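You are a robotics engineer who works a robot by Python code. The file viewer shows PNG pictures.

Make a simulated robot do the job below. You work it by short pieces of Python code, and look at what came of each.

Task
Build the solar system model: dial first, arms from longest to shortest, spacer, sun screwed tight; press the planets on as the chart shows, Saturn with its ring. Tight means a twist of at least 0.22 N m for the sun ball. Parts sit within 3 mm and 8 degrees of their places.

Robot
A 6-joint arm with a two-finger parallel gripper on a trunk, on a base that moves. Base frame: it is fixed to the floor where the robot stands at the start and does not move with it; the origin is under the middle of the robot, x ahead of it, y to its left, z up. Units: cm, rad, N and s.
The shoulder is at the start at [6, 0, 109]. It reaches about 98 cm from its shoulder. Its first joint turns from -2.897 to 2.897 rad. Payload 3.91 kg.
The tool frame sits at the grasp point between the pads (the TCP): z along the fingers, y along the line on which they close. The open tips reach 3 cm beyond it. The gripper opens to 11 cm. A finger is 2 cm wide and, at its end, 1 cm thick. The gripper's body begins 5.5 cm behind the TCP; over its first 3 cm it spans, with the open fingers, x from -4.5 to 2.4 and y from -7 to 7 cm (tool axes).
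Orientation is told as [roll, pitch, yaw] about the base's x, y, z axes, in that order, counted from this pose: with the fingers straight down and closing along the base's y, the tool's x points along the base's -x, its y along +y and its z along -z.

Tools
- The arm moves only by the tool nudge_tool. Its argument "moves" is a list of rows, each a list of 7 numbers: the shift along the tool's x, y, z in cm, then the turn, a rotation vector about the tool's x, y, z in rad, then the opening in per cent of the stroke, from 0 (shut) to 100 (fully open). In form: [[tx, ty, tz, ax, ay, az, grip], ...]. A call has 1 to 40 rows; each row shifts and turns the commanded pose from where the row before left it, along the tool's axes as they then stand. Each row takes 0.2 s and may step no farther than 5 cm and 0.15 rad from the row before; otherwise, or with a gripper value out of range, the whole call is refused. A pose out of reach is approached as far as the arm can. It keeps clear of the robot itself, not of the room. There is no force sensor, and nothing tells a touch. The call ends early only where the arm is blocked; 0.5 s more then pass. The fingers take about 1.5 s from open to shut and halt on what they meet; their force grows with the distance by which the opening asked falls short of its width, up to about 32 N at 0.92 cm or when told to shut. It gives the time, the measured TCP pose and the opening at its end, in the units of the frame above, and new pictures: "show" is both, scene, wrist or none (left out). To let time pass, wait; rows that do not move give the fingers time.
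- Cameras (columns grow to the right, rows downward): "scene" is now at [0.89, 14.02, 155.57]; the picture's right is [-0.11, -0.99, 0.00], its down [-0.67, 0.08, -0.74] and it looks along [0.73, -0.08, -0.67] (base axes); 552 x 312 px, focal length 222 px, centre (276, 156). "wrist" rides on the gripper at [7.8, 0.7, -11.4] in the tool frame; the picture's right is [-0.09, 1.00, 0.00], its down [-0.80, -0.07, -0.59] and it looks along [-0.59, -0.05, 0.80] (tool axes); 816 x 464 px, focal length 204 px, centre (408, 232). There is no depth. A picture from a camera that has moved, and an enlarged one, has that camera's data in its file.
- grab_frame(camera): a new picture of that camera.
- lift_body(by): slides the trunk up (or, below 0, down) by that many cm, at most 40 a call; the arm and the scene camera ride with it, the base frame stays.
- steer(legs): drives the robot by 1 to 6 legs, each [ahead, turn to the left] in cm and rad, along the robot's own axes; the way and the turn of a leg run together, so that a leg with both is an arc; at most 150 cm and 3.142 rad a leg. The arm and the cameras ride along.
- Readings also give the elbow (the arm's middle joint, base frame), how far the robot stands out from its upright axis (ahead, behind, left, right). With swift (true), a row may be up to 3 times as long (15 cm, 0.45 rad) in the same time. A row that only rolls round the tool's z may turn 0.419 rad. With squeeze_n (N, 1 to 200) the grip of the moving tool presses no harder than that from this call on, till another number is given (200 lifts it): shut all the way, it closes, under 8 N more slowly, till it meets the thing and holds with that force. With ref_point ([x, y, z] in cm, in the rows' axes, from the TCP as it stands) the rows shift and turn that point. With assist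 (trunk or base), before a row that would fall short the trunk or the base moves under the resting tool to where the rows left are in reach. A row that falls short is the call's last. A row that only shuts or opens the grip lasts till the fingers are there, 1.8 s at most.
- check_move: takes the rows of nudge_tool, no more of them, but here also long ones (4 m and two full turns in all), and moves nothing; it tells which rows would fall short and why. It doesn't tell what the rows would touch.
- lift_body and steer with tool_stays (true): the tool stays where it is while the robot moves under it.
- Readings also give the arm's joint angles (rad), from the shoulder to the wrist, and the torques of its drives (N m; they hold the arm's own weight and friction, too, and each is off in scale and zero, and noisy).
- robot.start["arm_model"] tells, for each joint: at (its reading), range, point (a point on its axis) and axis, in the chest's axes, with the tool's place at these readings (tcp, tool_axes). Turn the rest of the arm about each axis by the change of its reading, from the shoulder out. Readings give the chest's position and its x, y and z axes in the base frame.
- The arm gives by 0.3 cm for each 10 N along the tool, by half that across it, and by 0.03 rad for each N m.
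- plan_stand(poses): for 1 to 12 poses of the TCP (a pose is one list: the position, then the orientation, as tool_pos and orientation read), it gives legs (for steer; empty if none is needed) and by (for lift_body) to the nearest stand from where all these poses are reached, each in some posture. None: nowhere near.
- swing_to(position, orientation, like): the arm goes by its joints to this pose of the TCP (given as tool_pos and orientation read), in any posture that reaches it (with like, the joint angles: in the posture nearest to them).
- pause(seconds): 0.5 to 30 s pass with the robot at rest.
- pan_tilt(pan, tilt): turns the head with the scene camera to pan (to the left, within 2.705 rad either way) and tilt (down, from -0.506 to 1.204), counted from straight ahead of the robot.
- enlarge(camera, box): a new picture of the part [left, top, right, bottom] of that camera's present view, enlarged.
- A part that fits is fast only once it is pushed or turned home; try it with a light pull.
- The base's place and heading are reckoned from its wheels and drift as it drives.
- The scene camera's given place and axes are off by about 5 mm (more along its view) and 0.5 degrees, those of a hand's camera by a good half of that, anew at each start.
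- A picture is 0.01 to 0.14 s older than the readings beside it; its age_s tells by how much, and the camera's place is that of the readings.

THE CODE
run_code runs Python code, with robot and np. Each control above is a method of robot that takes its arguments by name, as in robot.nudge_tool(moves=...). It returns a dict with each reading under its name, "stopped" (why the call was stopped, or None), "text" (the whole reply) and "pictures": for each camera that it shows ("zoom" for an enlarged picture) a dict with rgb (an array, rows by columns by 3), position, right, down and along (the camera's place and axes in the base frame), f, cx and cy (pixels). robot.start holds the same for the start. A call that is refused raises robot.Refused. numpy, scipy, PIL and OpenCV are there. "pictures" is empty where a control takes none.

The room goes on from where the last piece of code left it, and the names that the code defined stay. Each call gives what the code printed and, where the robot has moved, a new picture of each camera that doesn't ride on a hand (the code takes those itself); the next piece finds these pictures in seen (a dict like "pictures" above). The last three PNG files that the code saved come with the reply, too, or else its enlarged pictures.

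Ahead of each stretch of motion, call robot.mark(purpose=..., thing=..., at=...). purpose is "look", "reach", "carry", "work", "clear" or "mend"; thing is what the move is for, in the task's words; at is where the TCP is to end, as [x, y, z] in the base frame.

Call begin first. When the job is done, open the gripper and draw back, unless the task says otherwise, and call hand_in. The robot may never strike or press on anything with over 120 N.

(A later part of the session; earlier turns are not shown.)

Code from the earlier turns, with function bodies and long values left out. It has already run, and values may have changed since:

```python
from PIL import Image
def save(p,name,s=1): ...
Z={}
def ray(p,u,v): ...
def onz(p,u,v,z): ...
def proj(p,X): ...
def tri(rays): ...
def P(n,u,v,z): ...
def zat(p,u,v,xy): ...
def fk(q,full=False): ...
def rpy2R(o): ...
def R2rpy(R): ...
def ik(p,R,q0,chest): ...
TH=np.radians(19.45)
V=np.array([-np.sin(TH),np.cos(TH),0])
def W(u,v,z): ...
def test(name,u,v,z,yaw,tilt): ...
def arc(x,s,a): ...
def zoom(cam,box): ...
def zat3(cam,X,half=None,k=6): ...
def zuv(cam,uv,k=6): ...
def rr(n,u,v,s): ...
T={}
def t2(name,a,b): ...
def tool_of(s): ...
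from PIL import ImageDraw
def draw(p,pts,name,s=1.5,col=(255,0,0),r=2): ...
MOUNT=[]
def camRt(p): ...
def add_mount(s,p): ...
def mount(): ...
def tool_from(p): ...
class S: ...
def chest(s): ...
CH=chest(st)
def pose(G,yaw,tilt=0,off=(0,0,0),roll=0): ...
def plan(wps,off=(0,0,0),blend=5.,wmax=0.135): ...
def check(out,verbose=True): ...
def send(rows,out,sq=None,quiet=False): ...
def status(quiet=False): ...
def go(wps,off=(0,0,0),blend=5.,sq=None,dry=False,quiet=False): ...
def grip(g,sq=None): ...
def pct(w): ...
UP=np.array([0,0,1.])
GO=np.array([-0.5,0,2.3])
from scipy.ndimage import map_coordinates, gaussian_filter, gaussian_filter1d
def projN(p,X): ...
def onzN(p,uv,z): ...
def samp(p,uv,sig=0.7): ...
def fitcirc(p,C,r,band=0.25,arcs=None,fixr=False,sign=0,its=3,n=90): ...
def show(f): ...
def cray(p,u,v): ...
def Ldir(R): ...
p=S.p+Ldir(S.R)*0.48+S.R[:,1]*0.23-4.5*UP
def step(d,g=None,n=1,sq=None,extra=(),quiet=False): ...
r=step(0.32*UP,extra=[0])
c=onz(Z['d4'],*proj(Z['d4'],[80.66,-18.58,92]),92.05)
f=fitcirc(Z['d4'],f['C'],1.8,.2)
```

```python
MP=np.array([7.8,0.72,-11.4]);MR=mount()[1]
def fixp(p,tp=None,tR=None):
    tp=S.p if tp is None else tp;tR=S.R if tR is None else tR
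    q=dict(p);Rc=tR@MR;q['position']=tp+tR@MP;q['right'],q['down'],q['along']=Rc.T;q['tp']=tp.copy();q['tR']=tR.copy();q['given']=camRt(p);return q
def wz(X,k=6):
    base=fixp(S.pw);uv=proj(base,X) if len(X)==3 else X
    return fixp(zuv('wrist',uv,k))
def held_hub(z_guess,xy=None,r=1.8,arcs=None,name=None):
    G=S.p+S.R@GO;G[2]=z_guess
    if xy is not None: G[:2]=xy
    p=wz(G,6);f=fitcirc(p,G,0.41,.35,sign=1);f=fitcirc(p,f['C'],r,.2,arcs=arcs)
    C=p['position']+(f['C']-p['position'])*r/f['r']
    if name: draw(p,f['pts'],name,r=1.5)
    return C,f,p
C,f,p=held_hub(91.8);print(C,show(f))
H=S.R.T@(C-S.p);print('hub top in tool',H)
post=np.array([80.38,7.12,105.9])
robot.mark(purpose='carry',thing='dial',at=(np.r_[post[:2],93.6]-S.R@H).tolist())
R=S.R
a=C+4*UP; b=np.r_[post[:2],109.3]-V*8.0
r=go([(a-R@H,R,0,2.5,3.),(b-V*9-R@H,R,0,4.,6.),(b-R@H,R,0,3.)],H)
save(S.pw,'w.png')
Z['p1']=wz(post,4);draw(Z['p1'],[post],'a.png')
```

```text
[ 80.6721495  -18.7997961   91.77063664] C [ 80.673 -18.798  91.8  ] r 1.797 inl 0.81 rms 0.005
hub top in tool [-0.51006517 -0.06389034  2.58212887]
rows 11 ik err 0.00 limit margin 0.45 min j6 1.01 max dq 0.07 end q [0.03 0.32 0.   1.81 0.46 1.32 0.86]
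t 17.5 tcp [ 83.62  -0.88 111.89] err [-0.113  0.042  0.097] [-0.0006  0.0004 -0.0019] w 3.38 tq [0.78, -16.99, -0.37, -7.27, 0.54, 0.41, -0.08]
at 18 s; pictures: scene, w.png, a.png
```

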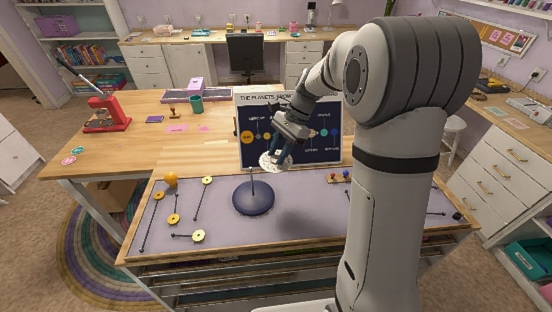

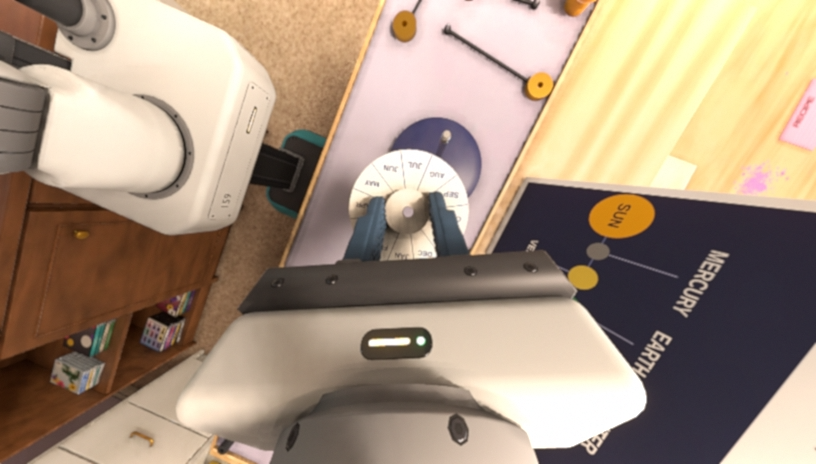

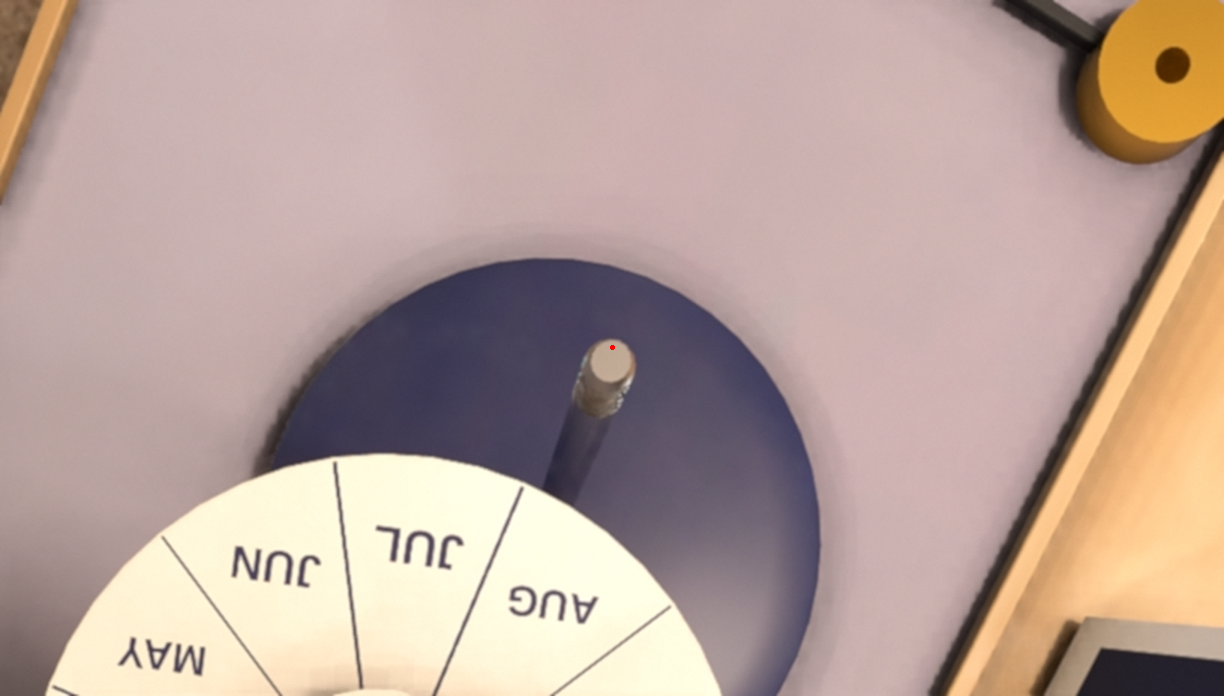

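```python
Z['p1z']=wz(post,6)
c=onz(Z['p1'],610/1.5,361/1.5,105.9)
fp=fitcirc(Z['p1z'],c,0.3,.08);print(show(fp));draw(Z['p1z'],fp['pts'],'a.png',r=1)
ray_p1=ray(Z['p1z'],*fp['uv'])
print(tri([ray_p1,rr('w1c',817,567,1.5)]),tri([ray_p1,rr('a1',868,47,2)]))
Hw=S.p+S.R@H
C,f,p=held_hub(Hw[2],Hw[:2]);print('hub',C,S.R.T@(C-S.p),show(f))
pp=wz(Hw,2.5);fd=fitcirc(pp,C-0.9*UP,5.0,.3,sign=-1);print('disc',show(fd))
draw(pp,fd['pts'],'b.png',r=1.5)
Z['s4']=zuv('scene',(268,168),6);draw(Z['s4'],[C,post],'c.png',2)
Z['hubs4']=[wz(x,6) for x in (T['L4'],T['L3'] if 'L3' in T else [61.9,18.93,91.7])]
```

```text
C [ 80.51   6.97 105.9 ] r 0.304 inl 0.96 rms 0.004
(array([ 80.47959658,   6.88135135, 106.20399499]), [0.07481562588288905, 0.07481562588286499]) (array([ 80.49130064,   7.08369525, 105.83544806]), [0.08683768902389648, 0.08683768902389791])
hub [ 83.04177149  -0.42553336 109.29901775] [-0.51034106 -0.06683236  2.58310379] C [ 83.042  -0.425 109.3  ] r 1.800 inl 0.83 rms 0.005
disc C [ 83.057  -0.419 108.399] r 5.016 inl 0.71 rms 0.016
at 18 s; pictures: a.png, b.png, c.png
```

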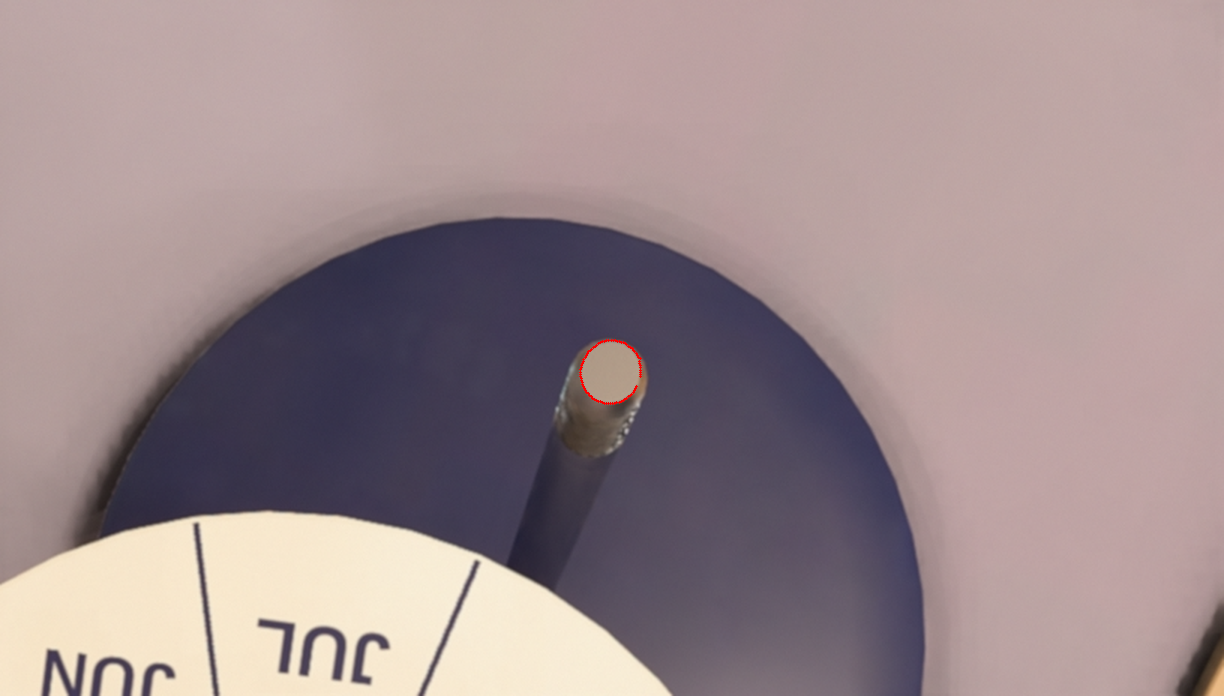

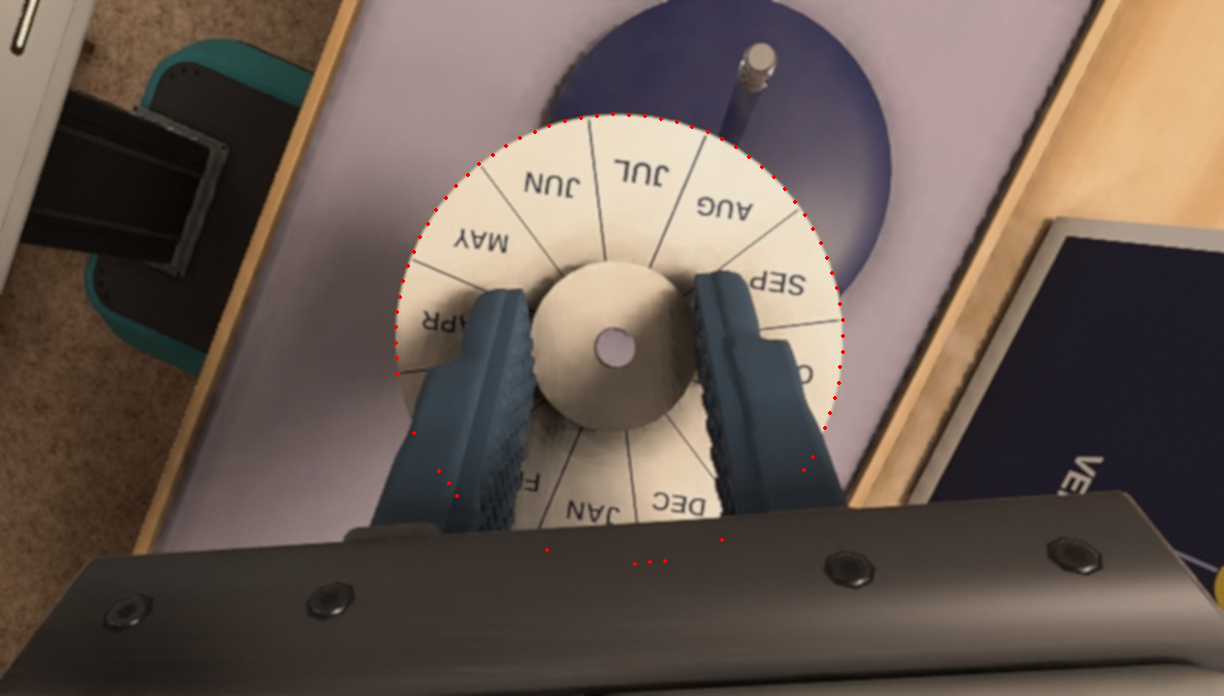

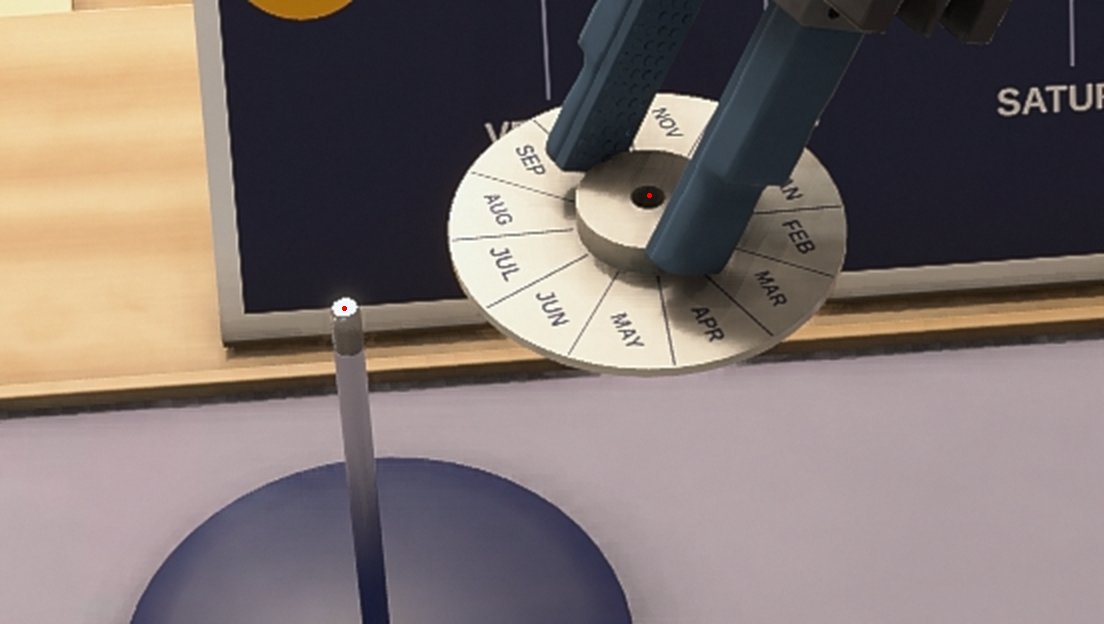

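```python
post=np.array([80.52,6.92,106.05]);R=S.R
tgt=np.r_[post[:2],107.9]
r=go([(tgt+0.9*UP-V*1.5-R@H,R,0,3.,1.5),(tgt-R@H,R,0,1.5)],H)
def crop(p,X,name,half=70,s=6,pts=(),circ=()):
    u,v=proj(p,X);x0,y0=int(u-half),int(v-half*0.75)
    im=Image.fromarray(np.asarray(p['rgb']).astype(np.uint8)).crop((x0,y0,x0+2*half,y0+int(1.5*half)));im=im.resize((im.width*s,im.height*s),Image.BICUBIC)
    d=ImageDraw.Draw(im)
    for X in pts:
        u,v=(proj(p,X)-[x0,y0])*s;d.ellipse([u-1.5,v-1.5,u+1.5,v+1.5],fill=(255,0,0))
    for (C,rad,col) in circ:
        for a in np.linspace(0,2*np.pi,24,endpoint=False):
            u,v=(proj(p,np.array(C)+rad*np.array([np.cos(a),np.sin(a),0]))-[x0,y0])*s;d.ellipse([u-1.5,v-1.5,u+1.5,v+1.5],fill=col)
    if name: im.save(name)
    return im
Z['h1']=wz(tgt,6);crop(Z['h1'],tgt,'a.png',circ=[(tgt,.42,(0,255,0)),(post,.3,(255,0,0))])
Z['s5']=zuv('scene',(252,165),6);save(Z['s5'],'b.png',2)
```

```text
rows 5 ik err 0.00 limit margin 0.69 min j6 1.24 max dq 0.05 end q [-0.13  0.35  0.    1.81  0.52  1.24  0.97]
t 18.9 tcp [ 81.37   6.38 110.3 ] err [ 0.161 -0.033 -0.089] [-0.0003 -0.0003 -0.0011] w 3.38 tq [0.7, -17.69, -0.46, -7.52, 0.57, 0.37, -0.09]
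at 19 s; pictures: scene, a.png, b.png
```

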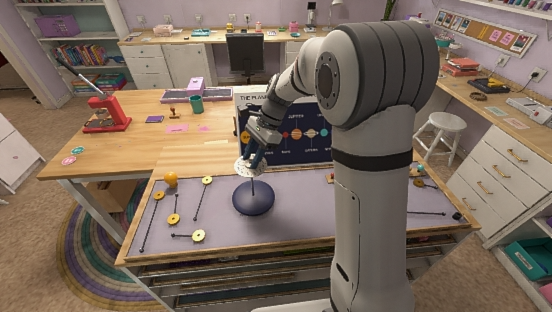

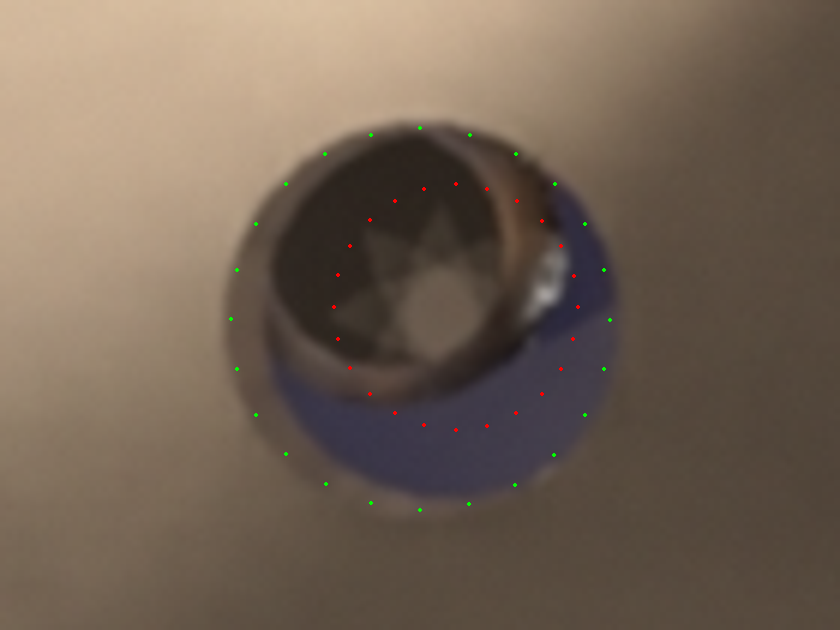

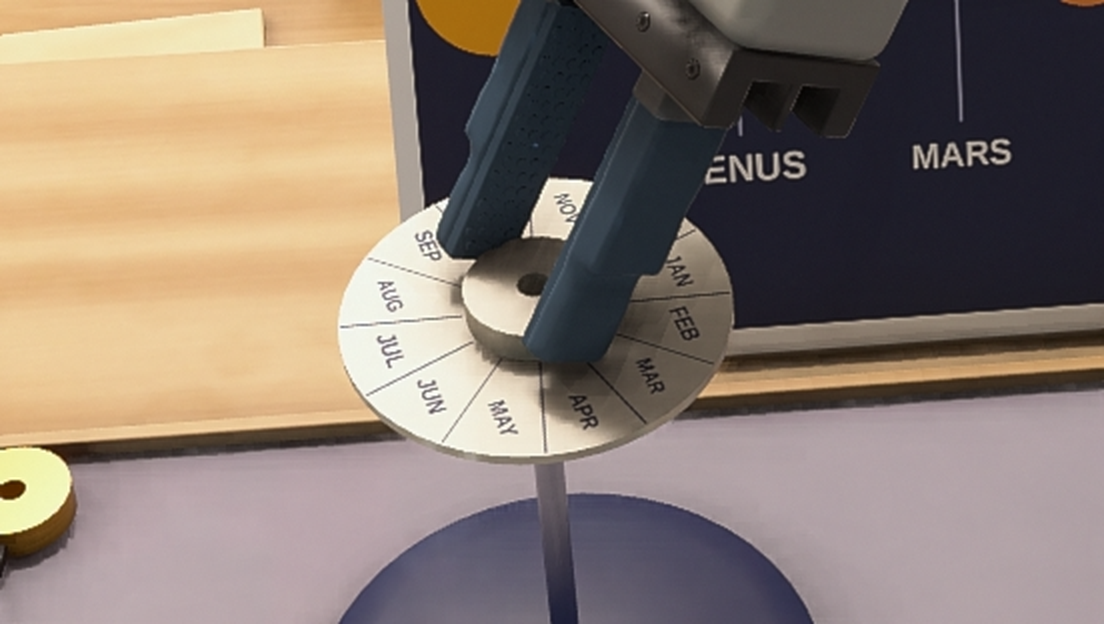

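```python
def uncrop(p,X,cu,cv,half=70,s=6):
    u,v=proj(p,X);return np.array([int(u-half)+cu/s,int(v-half*0.75)+cv/s])
p=Z['h1'];c=onz(p,*uncrop(p,tgt,386,248),106.05)
fp=fitcirc(p,c,0.29,.05,sign=1,its=1);print(show(fp))
print('tri',tri([ray_p1,ray(p,*fp['uv'])]))
C,f,_=held_hub(tgt[2],tgt[:2]);print('hub',C,S.R.T@(C-S.p),show(f))
fh=fitcirc(p,C,0.435,.04,its=1);print('hole',show(fh))
crop(p,tgt,'a.png',pts=np.vstack([fp['pts'],fh['pts']]))
print([ (np.array(l['tp'])-l['cp']).round(2) for l in S.log])
```

```text
C [ 80.293   6.9   106.05 ] r 0.289 inl 0.73 rms 0.007
tri (array([ 80.4012737 ,   6.92890095, 105.92738015]), [0.11702210577502095, 0.11702210577503262])
hub [ 80.51953806   6.91777042 107.90436416] [-0.50883439 -0.06588477  2.57780016] C [ 80.519   6.918 107.9  ] r 1.800 inl 0.84 rms 0.005
hole C [ 80.523   6.918 107.904] r 0.434 inl 0.88 rms 0.005
[array([-0.02, -0.03, -0.01]), array([0.04, 0.14, 0.23]), array([0.05, 0.13, 0.22]), array([-0.05,  0.29,  0.11]), array([-0.22,  0.09,  0.09]), array([ 0.22,  0.07, -0.13])]
at 19 s; pictures: a.png
```

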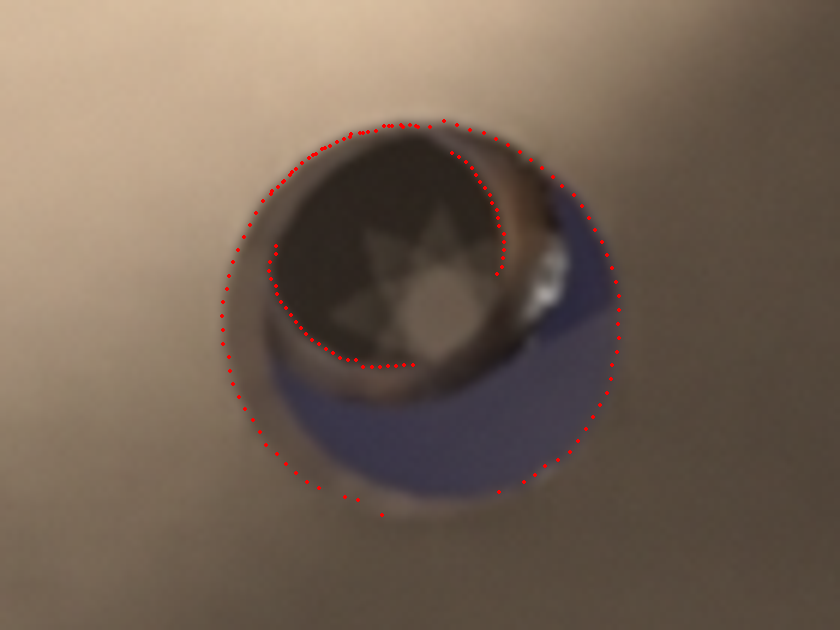

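```python
d=np.r_[fp['C'][:2]-fh['C'][:2],-0.3]
r=step(d)
def thru(name='a.png',zp=None):
    zp=post[2] if zp is None else zp
    Hw=S.p+S.R@H;p=wz(Hw,6)
    crop(p,Hw,name,circ=[(Hw,.434,(0,255,0)),(np.r_[Hw[:2],zp],.29,(255,0,0))])
    return p,Hw
p,Hw=thru();print(Hw,r['tool_pos'])
```

```text
t 19.4 tcp [ 81.06   6.41 110.04] err [ 0.085  0.008 -0.051] [-0.0001 -0.     -0.0028] w 3.38 tq [0.33, -17.74, -0.31, -7.76, 0.51, 0.39, -0.03]
[ 80.28965733   6.90150045 107.6       ] [81.06, 6.42, 110.1]
at 19 s; pictures: scene, a.png
```

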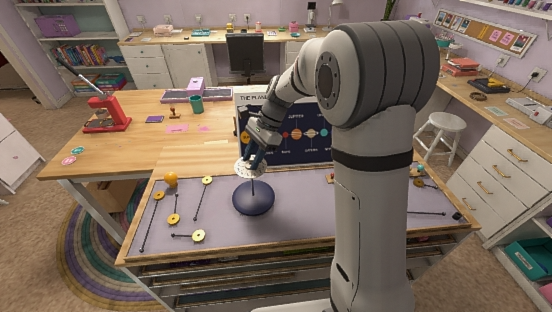

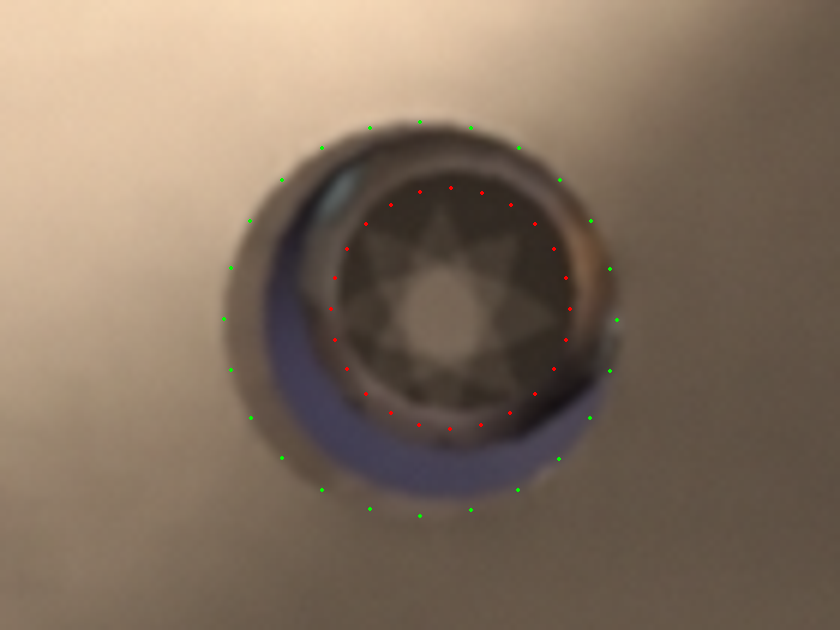

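```python
def post_off(p,Hw,guess=None,zp=None):
    zp=post[2] if zp is None else zp
    c=np.r_[Hw[:2],zp] if guess is None else onz(p,*uncrop(p,Hw,*guess),zp)
    fp=fitcirc(p,c,0.29,.06,sign=1,its=2,fixr=False)
    fh=fitcirc(p,Hw,0.434,.04,its=1)
    print('post',show(fp),'| hole',show(fh))
    return fp['C'][:2]-fh['C'][:2],fp,fh
d,fp,fh=post_off(p,Hw,(457,290));print(d)
p0=S.p+np.r_[d,-0.1]
r=go([(p0,S.R,0,.5,.05),(p0-3*UP,S.R,0,.8)])
p,Hw=thru();print(Hw,r['tool_pos'])
Z['s6']=zuv('scene',(252,170),6);save(Z['s6'],'b.png',2)
```

```text
post C [ 80.269   6.943 106.05 ] r 0.287 inl 0.91 rms 0.003 | hole C [ 80.287   6.899 107.6  ] r 0.430 inl 0.82 rms 0.007
[-0.01807333  0.04455947]
rows 6 ik err 0.00 limit margin 0.71 min j6 1.16 max dq 0.02 end q [-0.13  0.38  0.    1.85  0.53  1.16  0.93]
t 20.9 tcp [ 81.03   6.45 106.93] err [ 0.068  0.011 -0.063] [ 0.0002 -0.0009 -0.0027] w 3.4 tq [-0.03, -17.02, -0.45, -6.44, 0.45, 0.86, -0.02]
[ 80.27158399   6.94605992 104.5       ] [81.06, 6.3, 106.92]
at 21 s; pictures: scene, a.png, b.png
```

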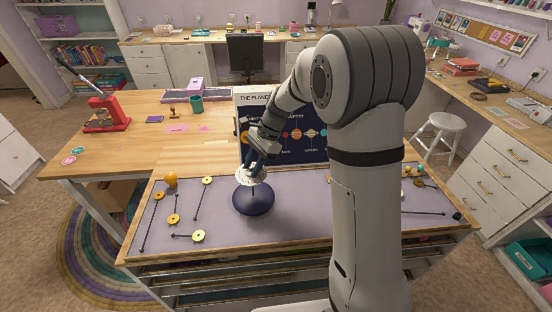

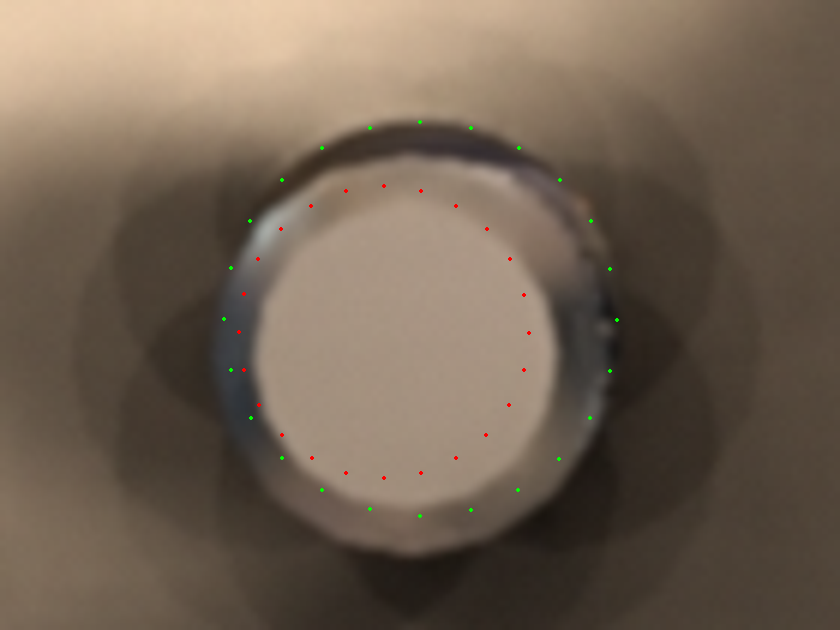

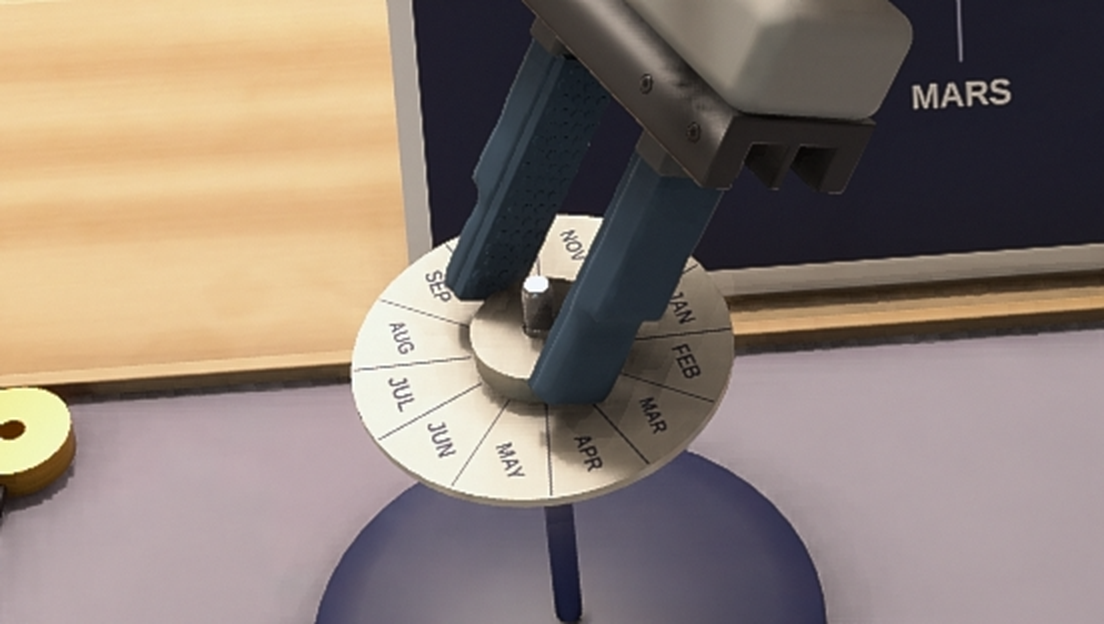

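```python
d,fp,fh=post_off(p,Hw,(406,353));print(d)
for n,a,b,s in (('w1c',(817,567),(320,367),1.5),('a1',(868,47),(885,217),2),('d',(486,120),(491,431),2)):
    top=onz(Z[n],a[0]/s,a[1]/s,106.0);print(n,top.round(2),zat(Z[n],b[0]/s,b[1]/s,top[:2]).round(2))
Z['s7']=zuv('scene',(253,188),6)
crop(Z['s7'],[80.4,7,92.4],'a.png',half=60,pts=[[80.4,7.05,z] for z in (92,92.5,93)])
# dial thickness from the scene picture
crop(Z['s3'],[80.66,-18.6,91],'b.png',half=110,s=4)
```

```text
post C [ 80.304   6.999 106.05 ] r 0.310 inl 0.58 rms 0.010 | hole C [ 80.268   6.957 104.5  ] r 0.425 inl 0.73 rms 0.010
[0.03601007 0.04110678]
w1c [ 80.42   7.33 106.  ] [80.46  7.33 92.73]
a1 [ 80.36   7.11 106.  ] [80.33  7.19 92.29]
d [ 80.1    7.23 106.  ] [80.1   7.27 92.31]
at 21 s; pictures: a.png, b.png
```

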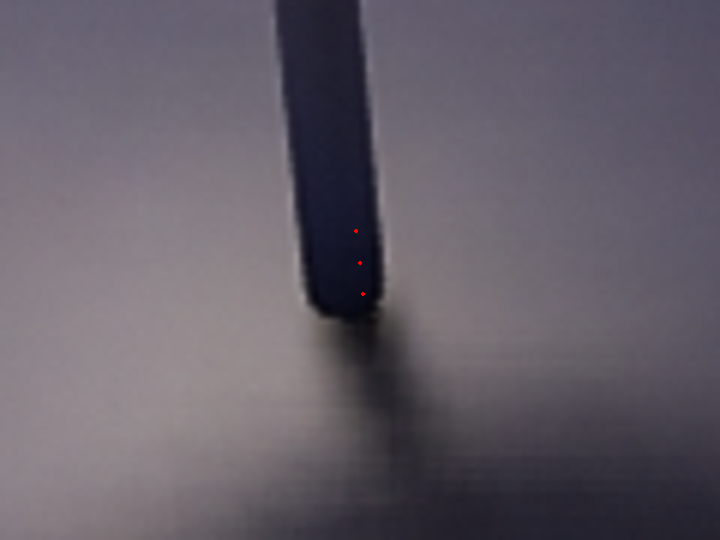

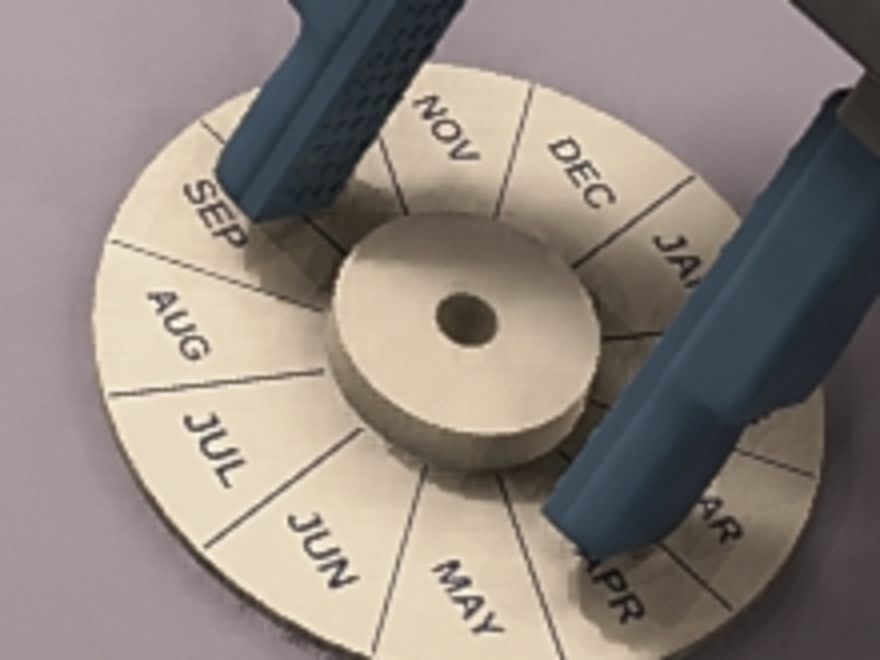

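```python
p0=S.p+np.r_[d,0]
dz=104.5-93.65
r=go([(p0-(dz-1)*UP,S.R,0,2.2,.5),(p0-dz*UP,S.R,0,1.)])
print(r['tool_pos'],S.p.round(2))
Hw=S.p+S.R@H
pz=wz(Hw,3);save(pz,'a.png',1.5)
Z['s8']=zuv('scene',(253,185),6);save(Z['s8'],'b.png',2)
```

```text
rows 8 ik err 0.00 limit margin 0.64 min j6 0.96 max dq 0.04 end q [-0.13  0.56  0.    1.93  0.61  0.96  0.77]
t 22.7 tcp [81.04  6.41 96.  ] err [ 0.043 -0.071 -0.143] [-0.0013  0.0016 -0.0013] w 3.4 tq [-0.43, -17.98, -0.18, -5.93, 0.62, 0.06, -0.03]
[81.06, 6.59, 96.08] [80.99  6.48 96.14]
at 23 s; pictures: scene, a.png, b.png
```

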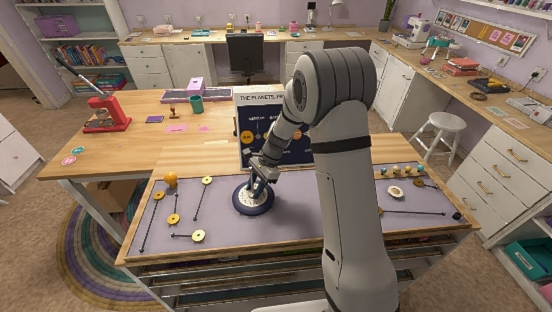

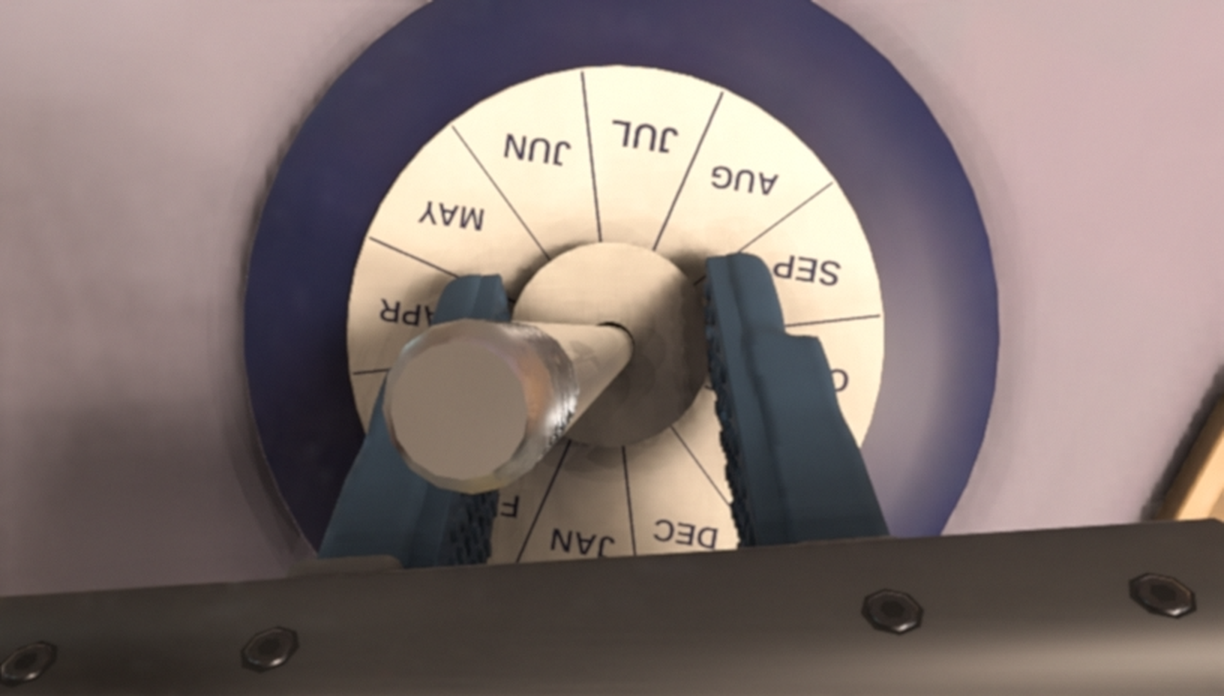

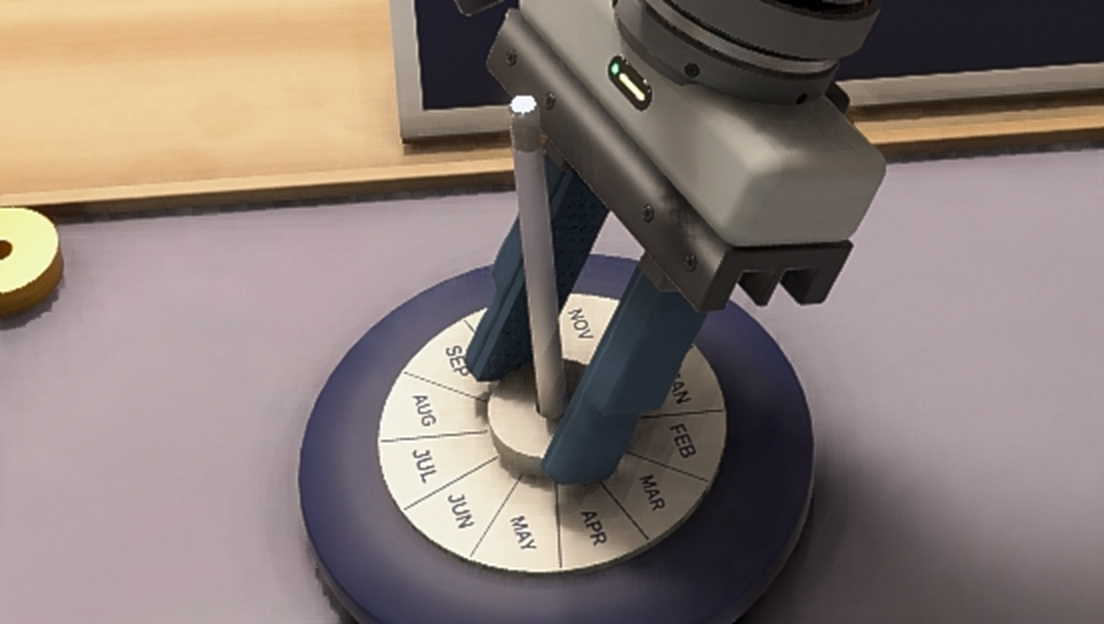

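```python
robot.mark(purpose='clear',thing='dial',at=(S.p-S.R[:,2]*8).tolist())
def post_size(name=None):
    Hw=S.p+S.R@H;X=np.r_[Hw[:2],post[2]];p=wz(X,3);return p
r=grip(pct(5.2))
Hw=S.p+S.R@H
C,f,p=held_hub(Hw[2],Hw[:2]) if False else (None,None,None)
p=wz(Hw,3);f=fitcirc(p,Hw,1.8,.2);fd=fitcirc(p,Hw-0.9*UP,5.016,.2,sign=-1);print(Hw,show(f),show(fd))
fd0=fitcirc(fixp(pz),Hw-0.9*UP,5.016,.2,sign=-1);print('before',show(fd0))
draw(p,np.vstack([f['pts'],fd['pts']]),'a.png',r=1.5)
for n,uv in (('R1',(260,354)),('R2',(544,188)),('R3',(315,563))):
    c=onz(Z['w1a'],uv[0]/1.5,uv[1]/1.5,92.07);f=fitcirc(Z['w1a'],c,.42,.15,sign=1);f2=fitcirc(Z['w1a'],f['C'],1.8,.15);print(n,show(f),show(f2))
for k,h,t,n,s in [('R1',(950,226),(297,163),'w1b',1.5),('R2',(544,188),(480,617),'w1a',1.5),('R3',(315,563),(314,669),'w1a',1.5),
                ('L1',(293,217),(187,563),'a1',2),('L2',(385,366),(406,218),'a1',2),('L3',(543,469),(381,468),'a1',2),('L4',(595,124),(520,367),'a1',2)]:
    z0=92.07 if n[0]=='w' else 91.6
    A=onz(Z[n],h[0]/s,h[1]/s,z0);B=onz(Z[n],t[0]/s,t[1]/s,z0-0.4);print(k,A.round(2),B.round(2),np.linalg.norm((B-A)[:2]).round(2),(np.degrees(np.arctan2(*(B-A)[1::-1])-TH)).round(1))
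```

```text
t 23.5 tcp [80.93  6.56 96.08] err [-0.069  0.075 -0.058] [-0.0017  0.0008 -0.0016] w 5.19 tq [0.59, -19.43, -0.05, -5.99, 0.34, 0.49, -0.03]
[80.30759406  6.9871667  93.65      ] C [80.335  6.871 93.65 ] r 1.814 inl 0.83 rms 0.007 C [80.337  6.884 92.75 ] r 5.038 inl 0.62 rms 0.008
before C [80.32   6.977 92.75 ] r 5.022 inl 0.77 rms 0.012
R1 C [ 85.619 -34.419  92.07 ] r 0.397 inl 1.00 rms 0.006 C [ 85.615 -34.424  92.07 ] r 1.802 inl 1.00 rms 0.008
R2 C [ 79.596 -28.513  92.07 ] r 0.404 inl 1.00 rms 0.005 C [ 79.598 -28.522  92.07 ] r 1.802 inl 1.00 rms 0.006
R3 C [ 90.972 -30.599  92.07 ] r 0.388 inl 1.00 rms 0.008 C [ 90.966 -30.604  92.07 ] r 1.809 inl 1.00 rms 0.009
R1 [ 85.61 -34.42  92.07] [ 89.81 -55.78  91.67] 21.76 -98.3
R2 [ 79.58 -28.53  92.07] [ 91.31 -24.58  91.67] 12.38 -0.8
R3 [ 90.96 -30.61  92.07] [ 94.58 -29.17  91.67] 3.89 2.3
L1 [72.27 40.3  91.6 ] [53.65 32.72 91.2 ] 20.1 -177.3
L2 [65.05 29.55 91.6 ] [74.08 34.27 91.2 ] 10.19 8.2
L3 [61.94 18.69 91.6 ] [60.14 26.68 91.2 ] 8.19 83.3
L4 [83.07 26.88 91.6 ] [66.97 22.92 91.2 ] 16.58 -185.6
at 24 s; pictures: scene, a.png
```

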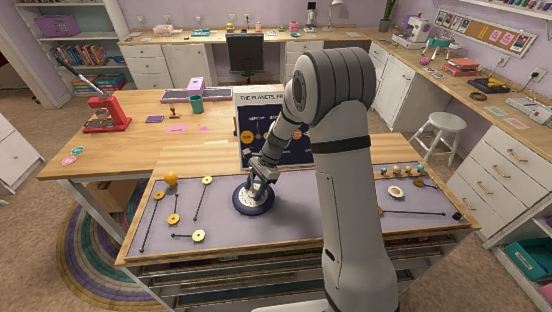

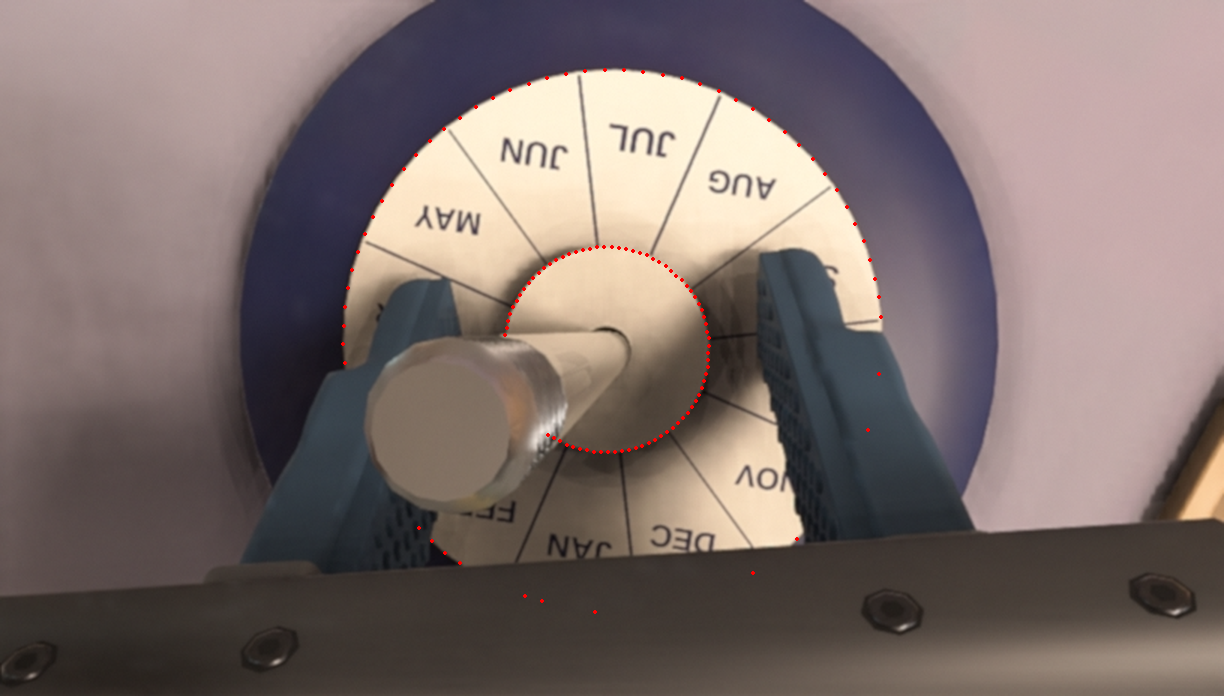

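```python
HD=np.array([-0.39,0,2.37])
post=np.array([80.38,6.95,106.05])
HUB={'R1':[85.6,-34.6,91.95],'R2':[79.55,-28.7,91.95],'R3':[90.95,-30.8,91.95],'R4':[101.9,-51.1,91.95],
     'L1':[72.45,40.3,91.9],'L2':[65.2,29.55,91.9],'L3':[62.1,18.7,91.9],'L4':[83.2,26.85,91.9]}
def see_hub(C0,name='a.png',r0=1.8):
    p=wz(C0,5)
    # find the dark hole near the expected place
    uv=proj(p,C0);im=gaussian_filter(np.asarray(p['rgb'],float).sum(-1),6)
    sc=p['f']/np.linalg.norm(np.array(C0)-p['position']);w=int(0.9*sc);x0,y0=int(uv[0])-w,int(uv[1])-w
    sub=im[max(y0,0):y0+2*w,max(x0,0):x0+2*w];j,i=np.unravel_index(sub.argmin(),sub.shape)
    c=onz(p,max(x0,0)+i,max(y0,0)+j,C0[2])
    f=fitcirc(p,c,.42,.2,sign=1);f2=fitcirc(p,f['C'],r0,.18)
    C=p['position']+(f2['C']-p['position'])*r0/f2['r']
    Rc,cc=p['given'];Cg=cc+Rc@(np.array([p['right'],p['down'],p['along']])@(C-p['position']))
    print('hole',show(f),'\nhub',show(f2),'\n-> cmd frame',C.round(2),'given frame',Cg.round(2))
    draw(p,np.vstack([f['pts'],f2['pts']]),name,s=1,r=1)
    return C,Cg
def to_hub(k,yaw,via=(),back=6.,h=3.5,w=5.6):
    C=np.array(HUB[k]);pg,Rg=pose(C,yaw,30,HD)
    wps=[(S.p-S.R[:,2]*back,S.R,pct(w),3.,4.)]+list(via)+[(pg+(h+3)*UP,Rg,pct(w),4.5,4.),(pg+h*UP,Rg,pct(w),2.5)]
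    return go(wps,HD)
robot.mark(purpose='reach',thing='longest arm',at=pose(HUB['R1'],-85,30,HD)[0].tolist())
r=to_hub('R1',-85)
C,Cg=see_hub(HUB['R1']);save(S.pw,'w.png')
```

```text
rows 14 ik err 0.00 limit margin 0.53 min j6 0.98 max dq 0.10 end q [0.8  0.53 0.   1.93 0.37 1.13 0.48]
t 26.8 tcp [ 85.91 -35.36  97.85] err [-0.039  0.014  0.152] [ 0.0027  0.0006 -0.0007] w 5.57 tq [0.1, -19.24, -0.32, -5.61, 0.18, 0.45, 0.01]
hole C [ 85.58  -34.455  91.95 ] r 0.416 inl 1.00 rms 0.005 
hub C [ 85.578 -34.458  91.95 ] r 1.773 inl 1.00 rms 0.006 
-> cmd frame [ 85.57 -34.46  91.65] given frame [ 85.54 -34.4   91.85]
at 27 s; pictures: scene, a.png, w.png
```

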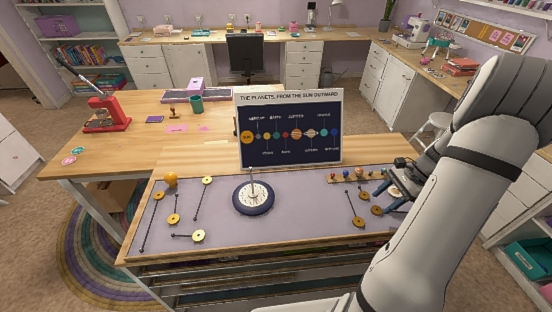

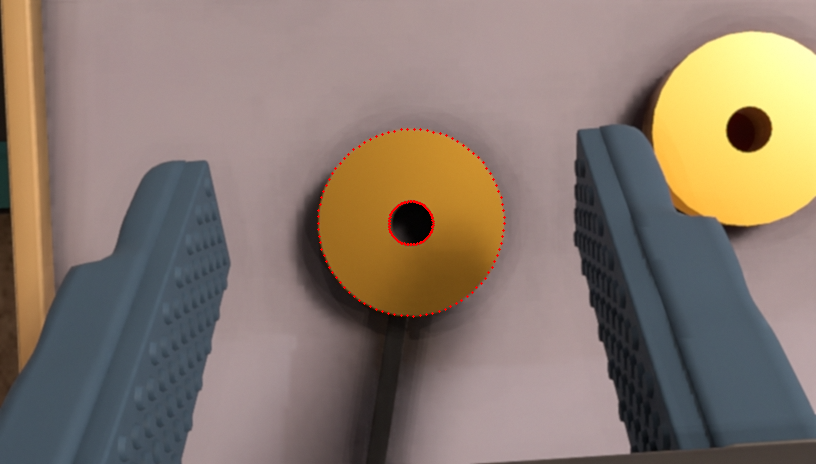

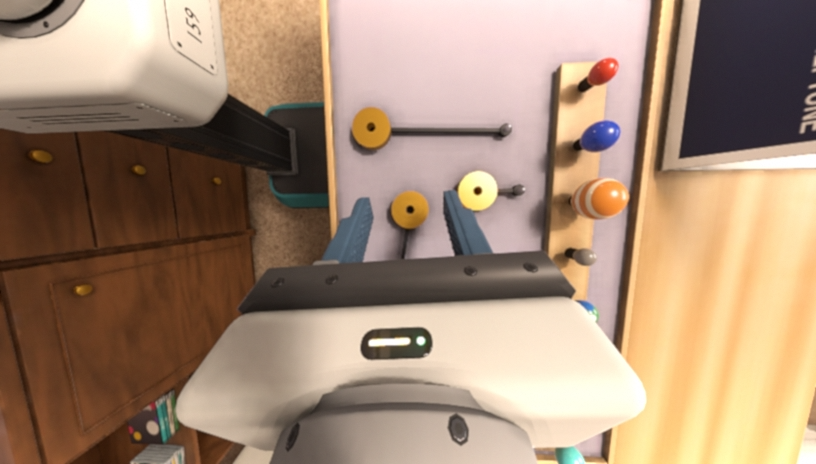

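```python
PV=[]
for uv in ((600,105),(595,228)):
    PV.append(wz(uv,3.5))
def take_hub(C,Hd=None,w=5.0):
    global H
    Hd=HD if Hd is None else Hd
    p=C-S.R@Hd
    d=p-S.p
    rows,out=plan([(p+1.5*UP,S.R,pct(w),2.2,.8),(p,S.R,pct(w),1.2)])
    for i,x in enumerate(rows): x[6]=pct(w)
    rows.append([0,0,0,0,0,0,0.]);out.append(out[-1])
    r=send(rows,out)
    Hw=S.p+S.R@Hd
    C2,f,pp=held_hub(Hw[2],Hw[:2],name='a.png');H=S.R.T@(C2-S.p);print('held',show(f),'H',H.round(3))
    return r
r=take_hub(C)
save(PV[0],'b.png');save(PV[1],'c.png')
```

```text
t 28.5 tcp [ 85.89 -35.13  94.04] err [-0.026  0.103  0.142] [ 0.0022  0.0013 -0.0013] w 3.4 tq [0.32, -19.94, -0.33, -5.69, 0.29, 0.66, -0.01]
held C [ 85.565 -34.612  91.651] r 1.806 inl 0.90 rms 0.004 H [-0.477 -0.063  2.256]
at 29 s; pictures: scene, a.png, b.png, c.png
```

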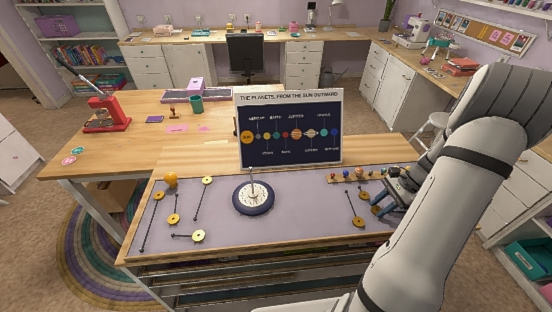

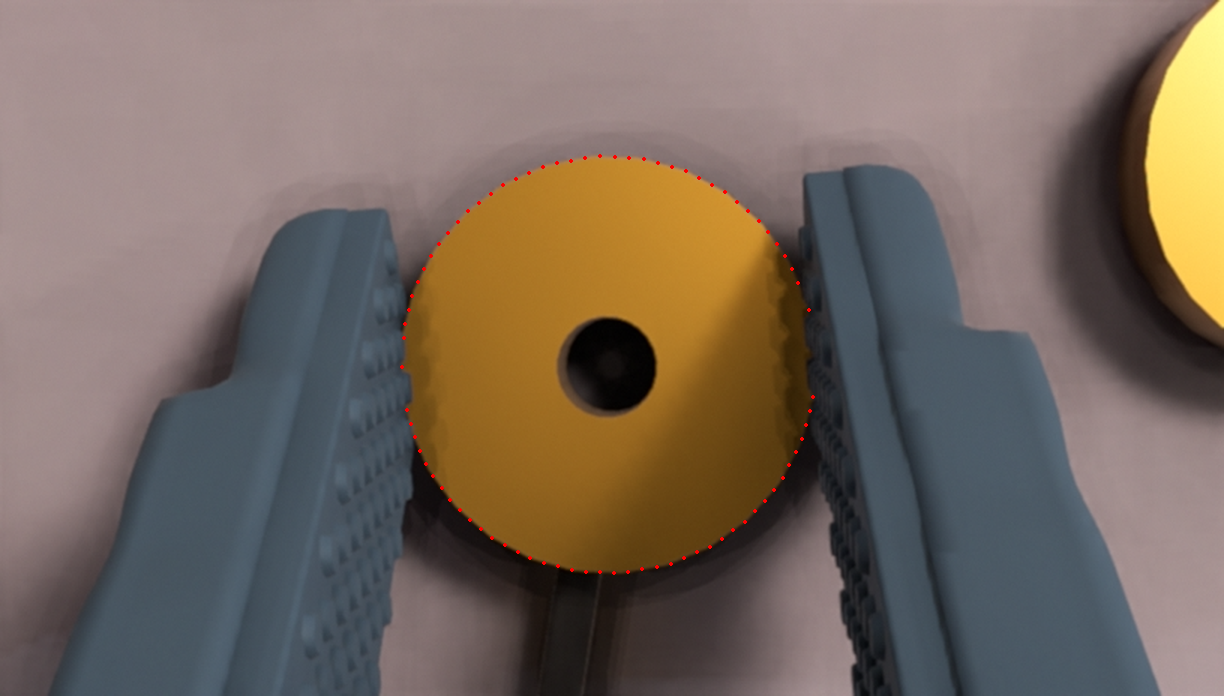

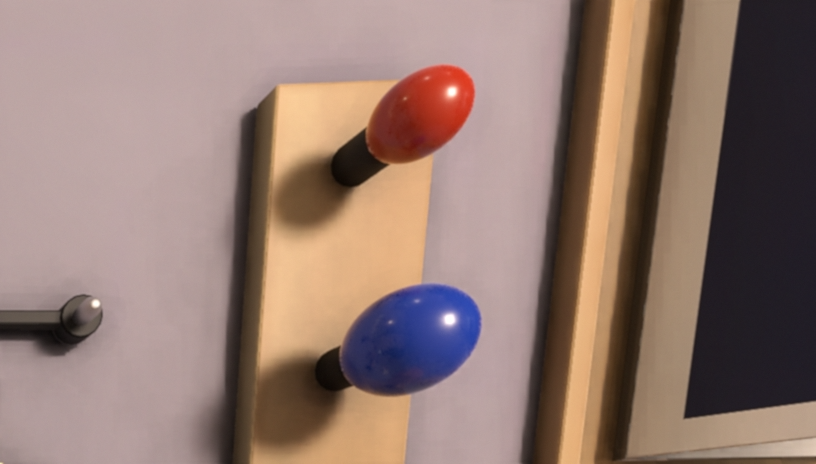

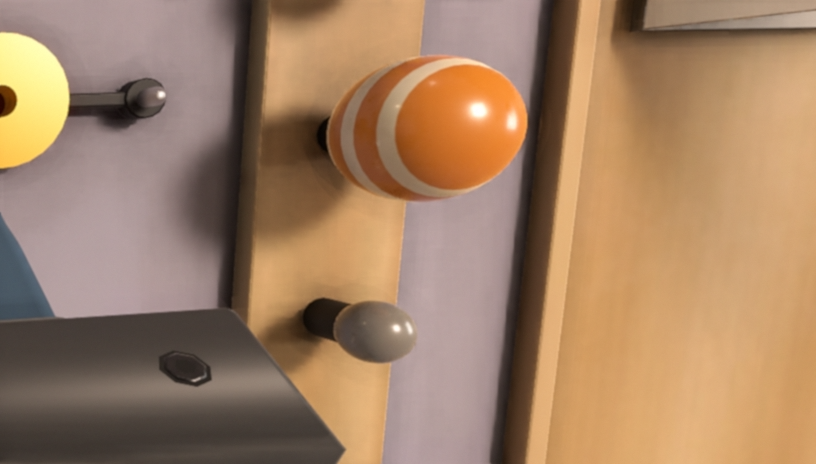

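```python
def to_post(yaw,zt=107.8,lift=4.,name='a.png',via=None):
    C=S.p+S.R@H;R=pose(C,yaw,30)[1]
    tgt=np.r_[post[:2],zt];dv=C-tgt;dv[2]=0;dv/=np.linalg.norm(dv)
    wps=[(C+lift*UP-S.R@H,S.R,0,2.5,3.)]+([] if via is None else via)+[(tgt+dv*7+1.8*UP-R@H,R,0,4.3,5.),(tgt+dv*0.6+0.9*UP-R@H,R,0,2.5,1.),(tgt-R@H,R,0,1.2)]
    r=go(wps,H)
    return look_thru(name)
def look_thru(name='a.png'):
    global H
    Hw=S.p+S.R@H
    C,f,p=held_hub(Hw[2],Hw[:2]);Hn=S.R.T@(C-S.p)
    print('hub',show(f),'H',Hn.round(3),'slip',(Hn-H).round(3))
    p,Hw=thru(name)
    return p,Hw
robot.mark(purpose='carry',thing='longest arm',at=(np.r_[post[:2],94.9]-S.R@H).tolist())
p,Hw=to_post(-85)
Z['s9']=zuv('scene',(290,168),3.5);save(Z['s9'],'b.png',2)
```

```text
rows 16 ik err 0.00 limit margin 0.48 min j6 1.00 max dq 0.09 end q [-0.12  0.24  0.    1.97  0.64  1.    1.26]
t 32.2 tcp [ 80.75   6.26 109.9 ] err [ 0.019 -0.062 -0.089] [0.0029 0.0028 0.0004] w 3.41 tq [0.66, -15.86, -0.4, -7.78, 0.5, 0.3, -0.03]
hub C [ 80.381   6.948 107.8  ] r 1.789 inl 0.83 rms 0.005 H [-0.531 -0.068  2.342] slip [-0.054 -0.005  0.086]
at 32 s; pictures: scene, a.png, b.png
```

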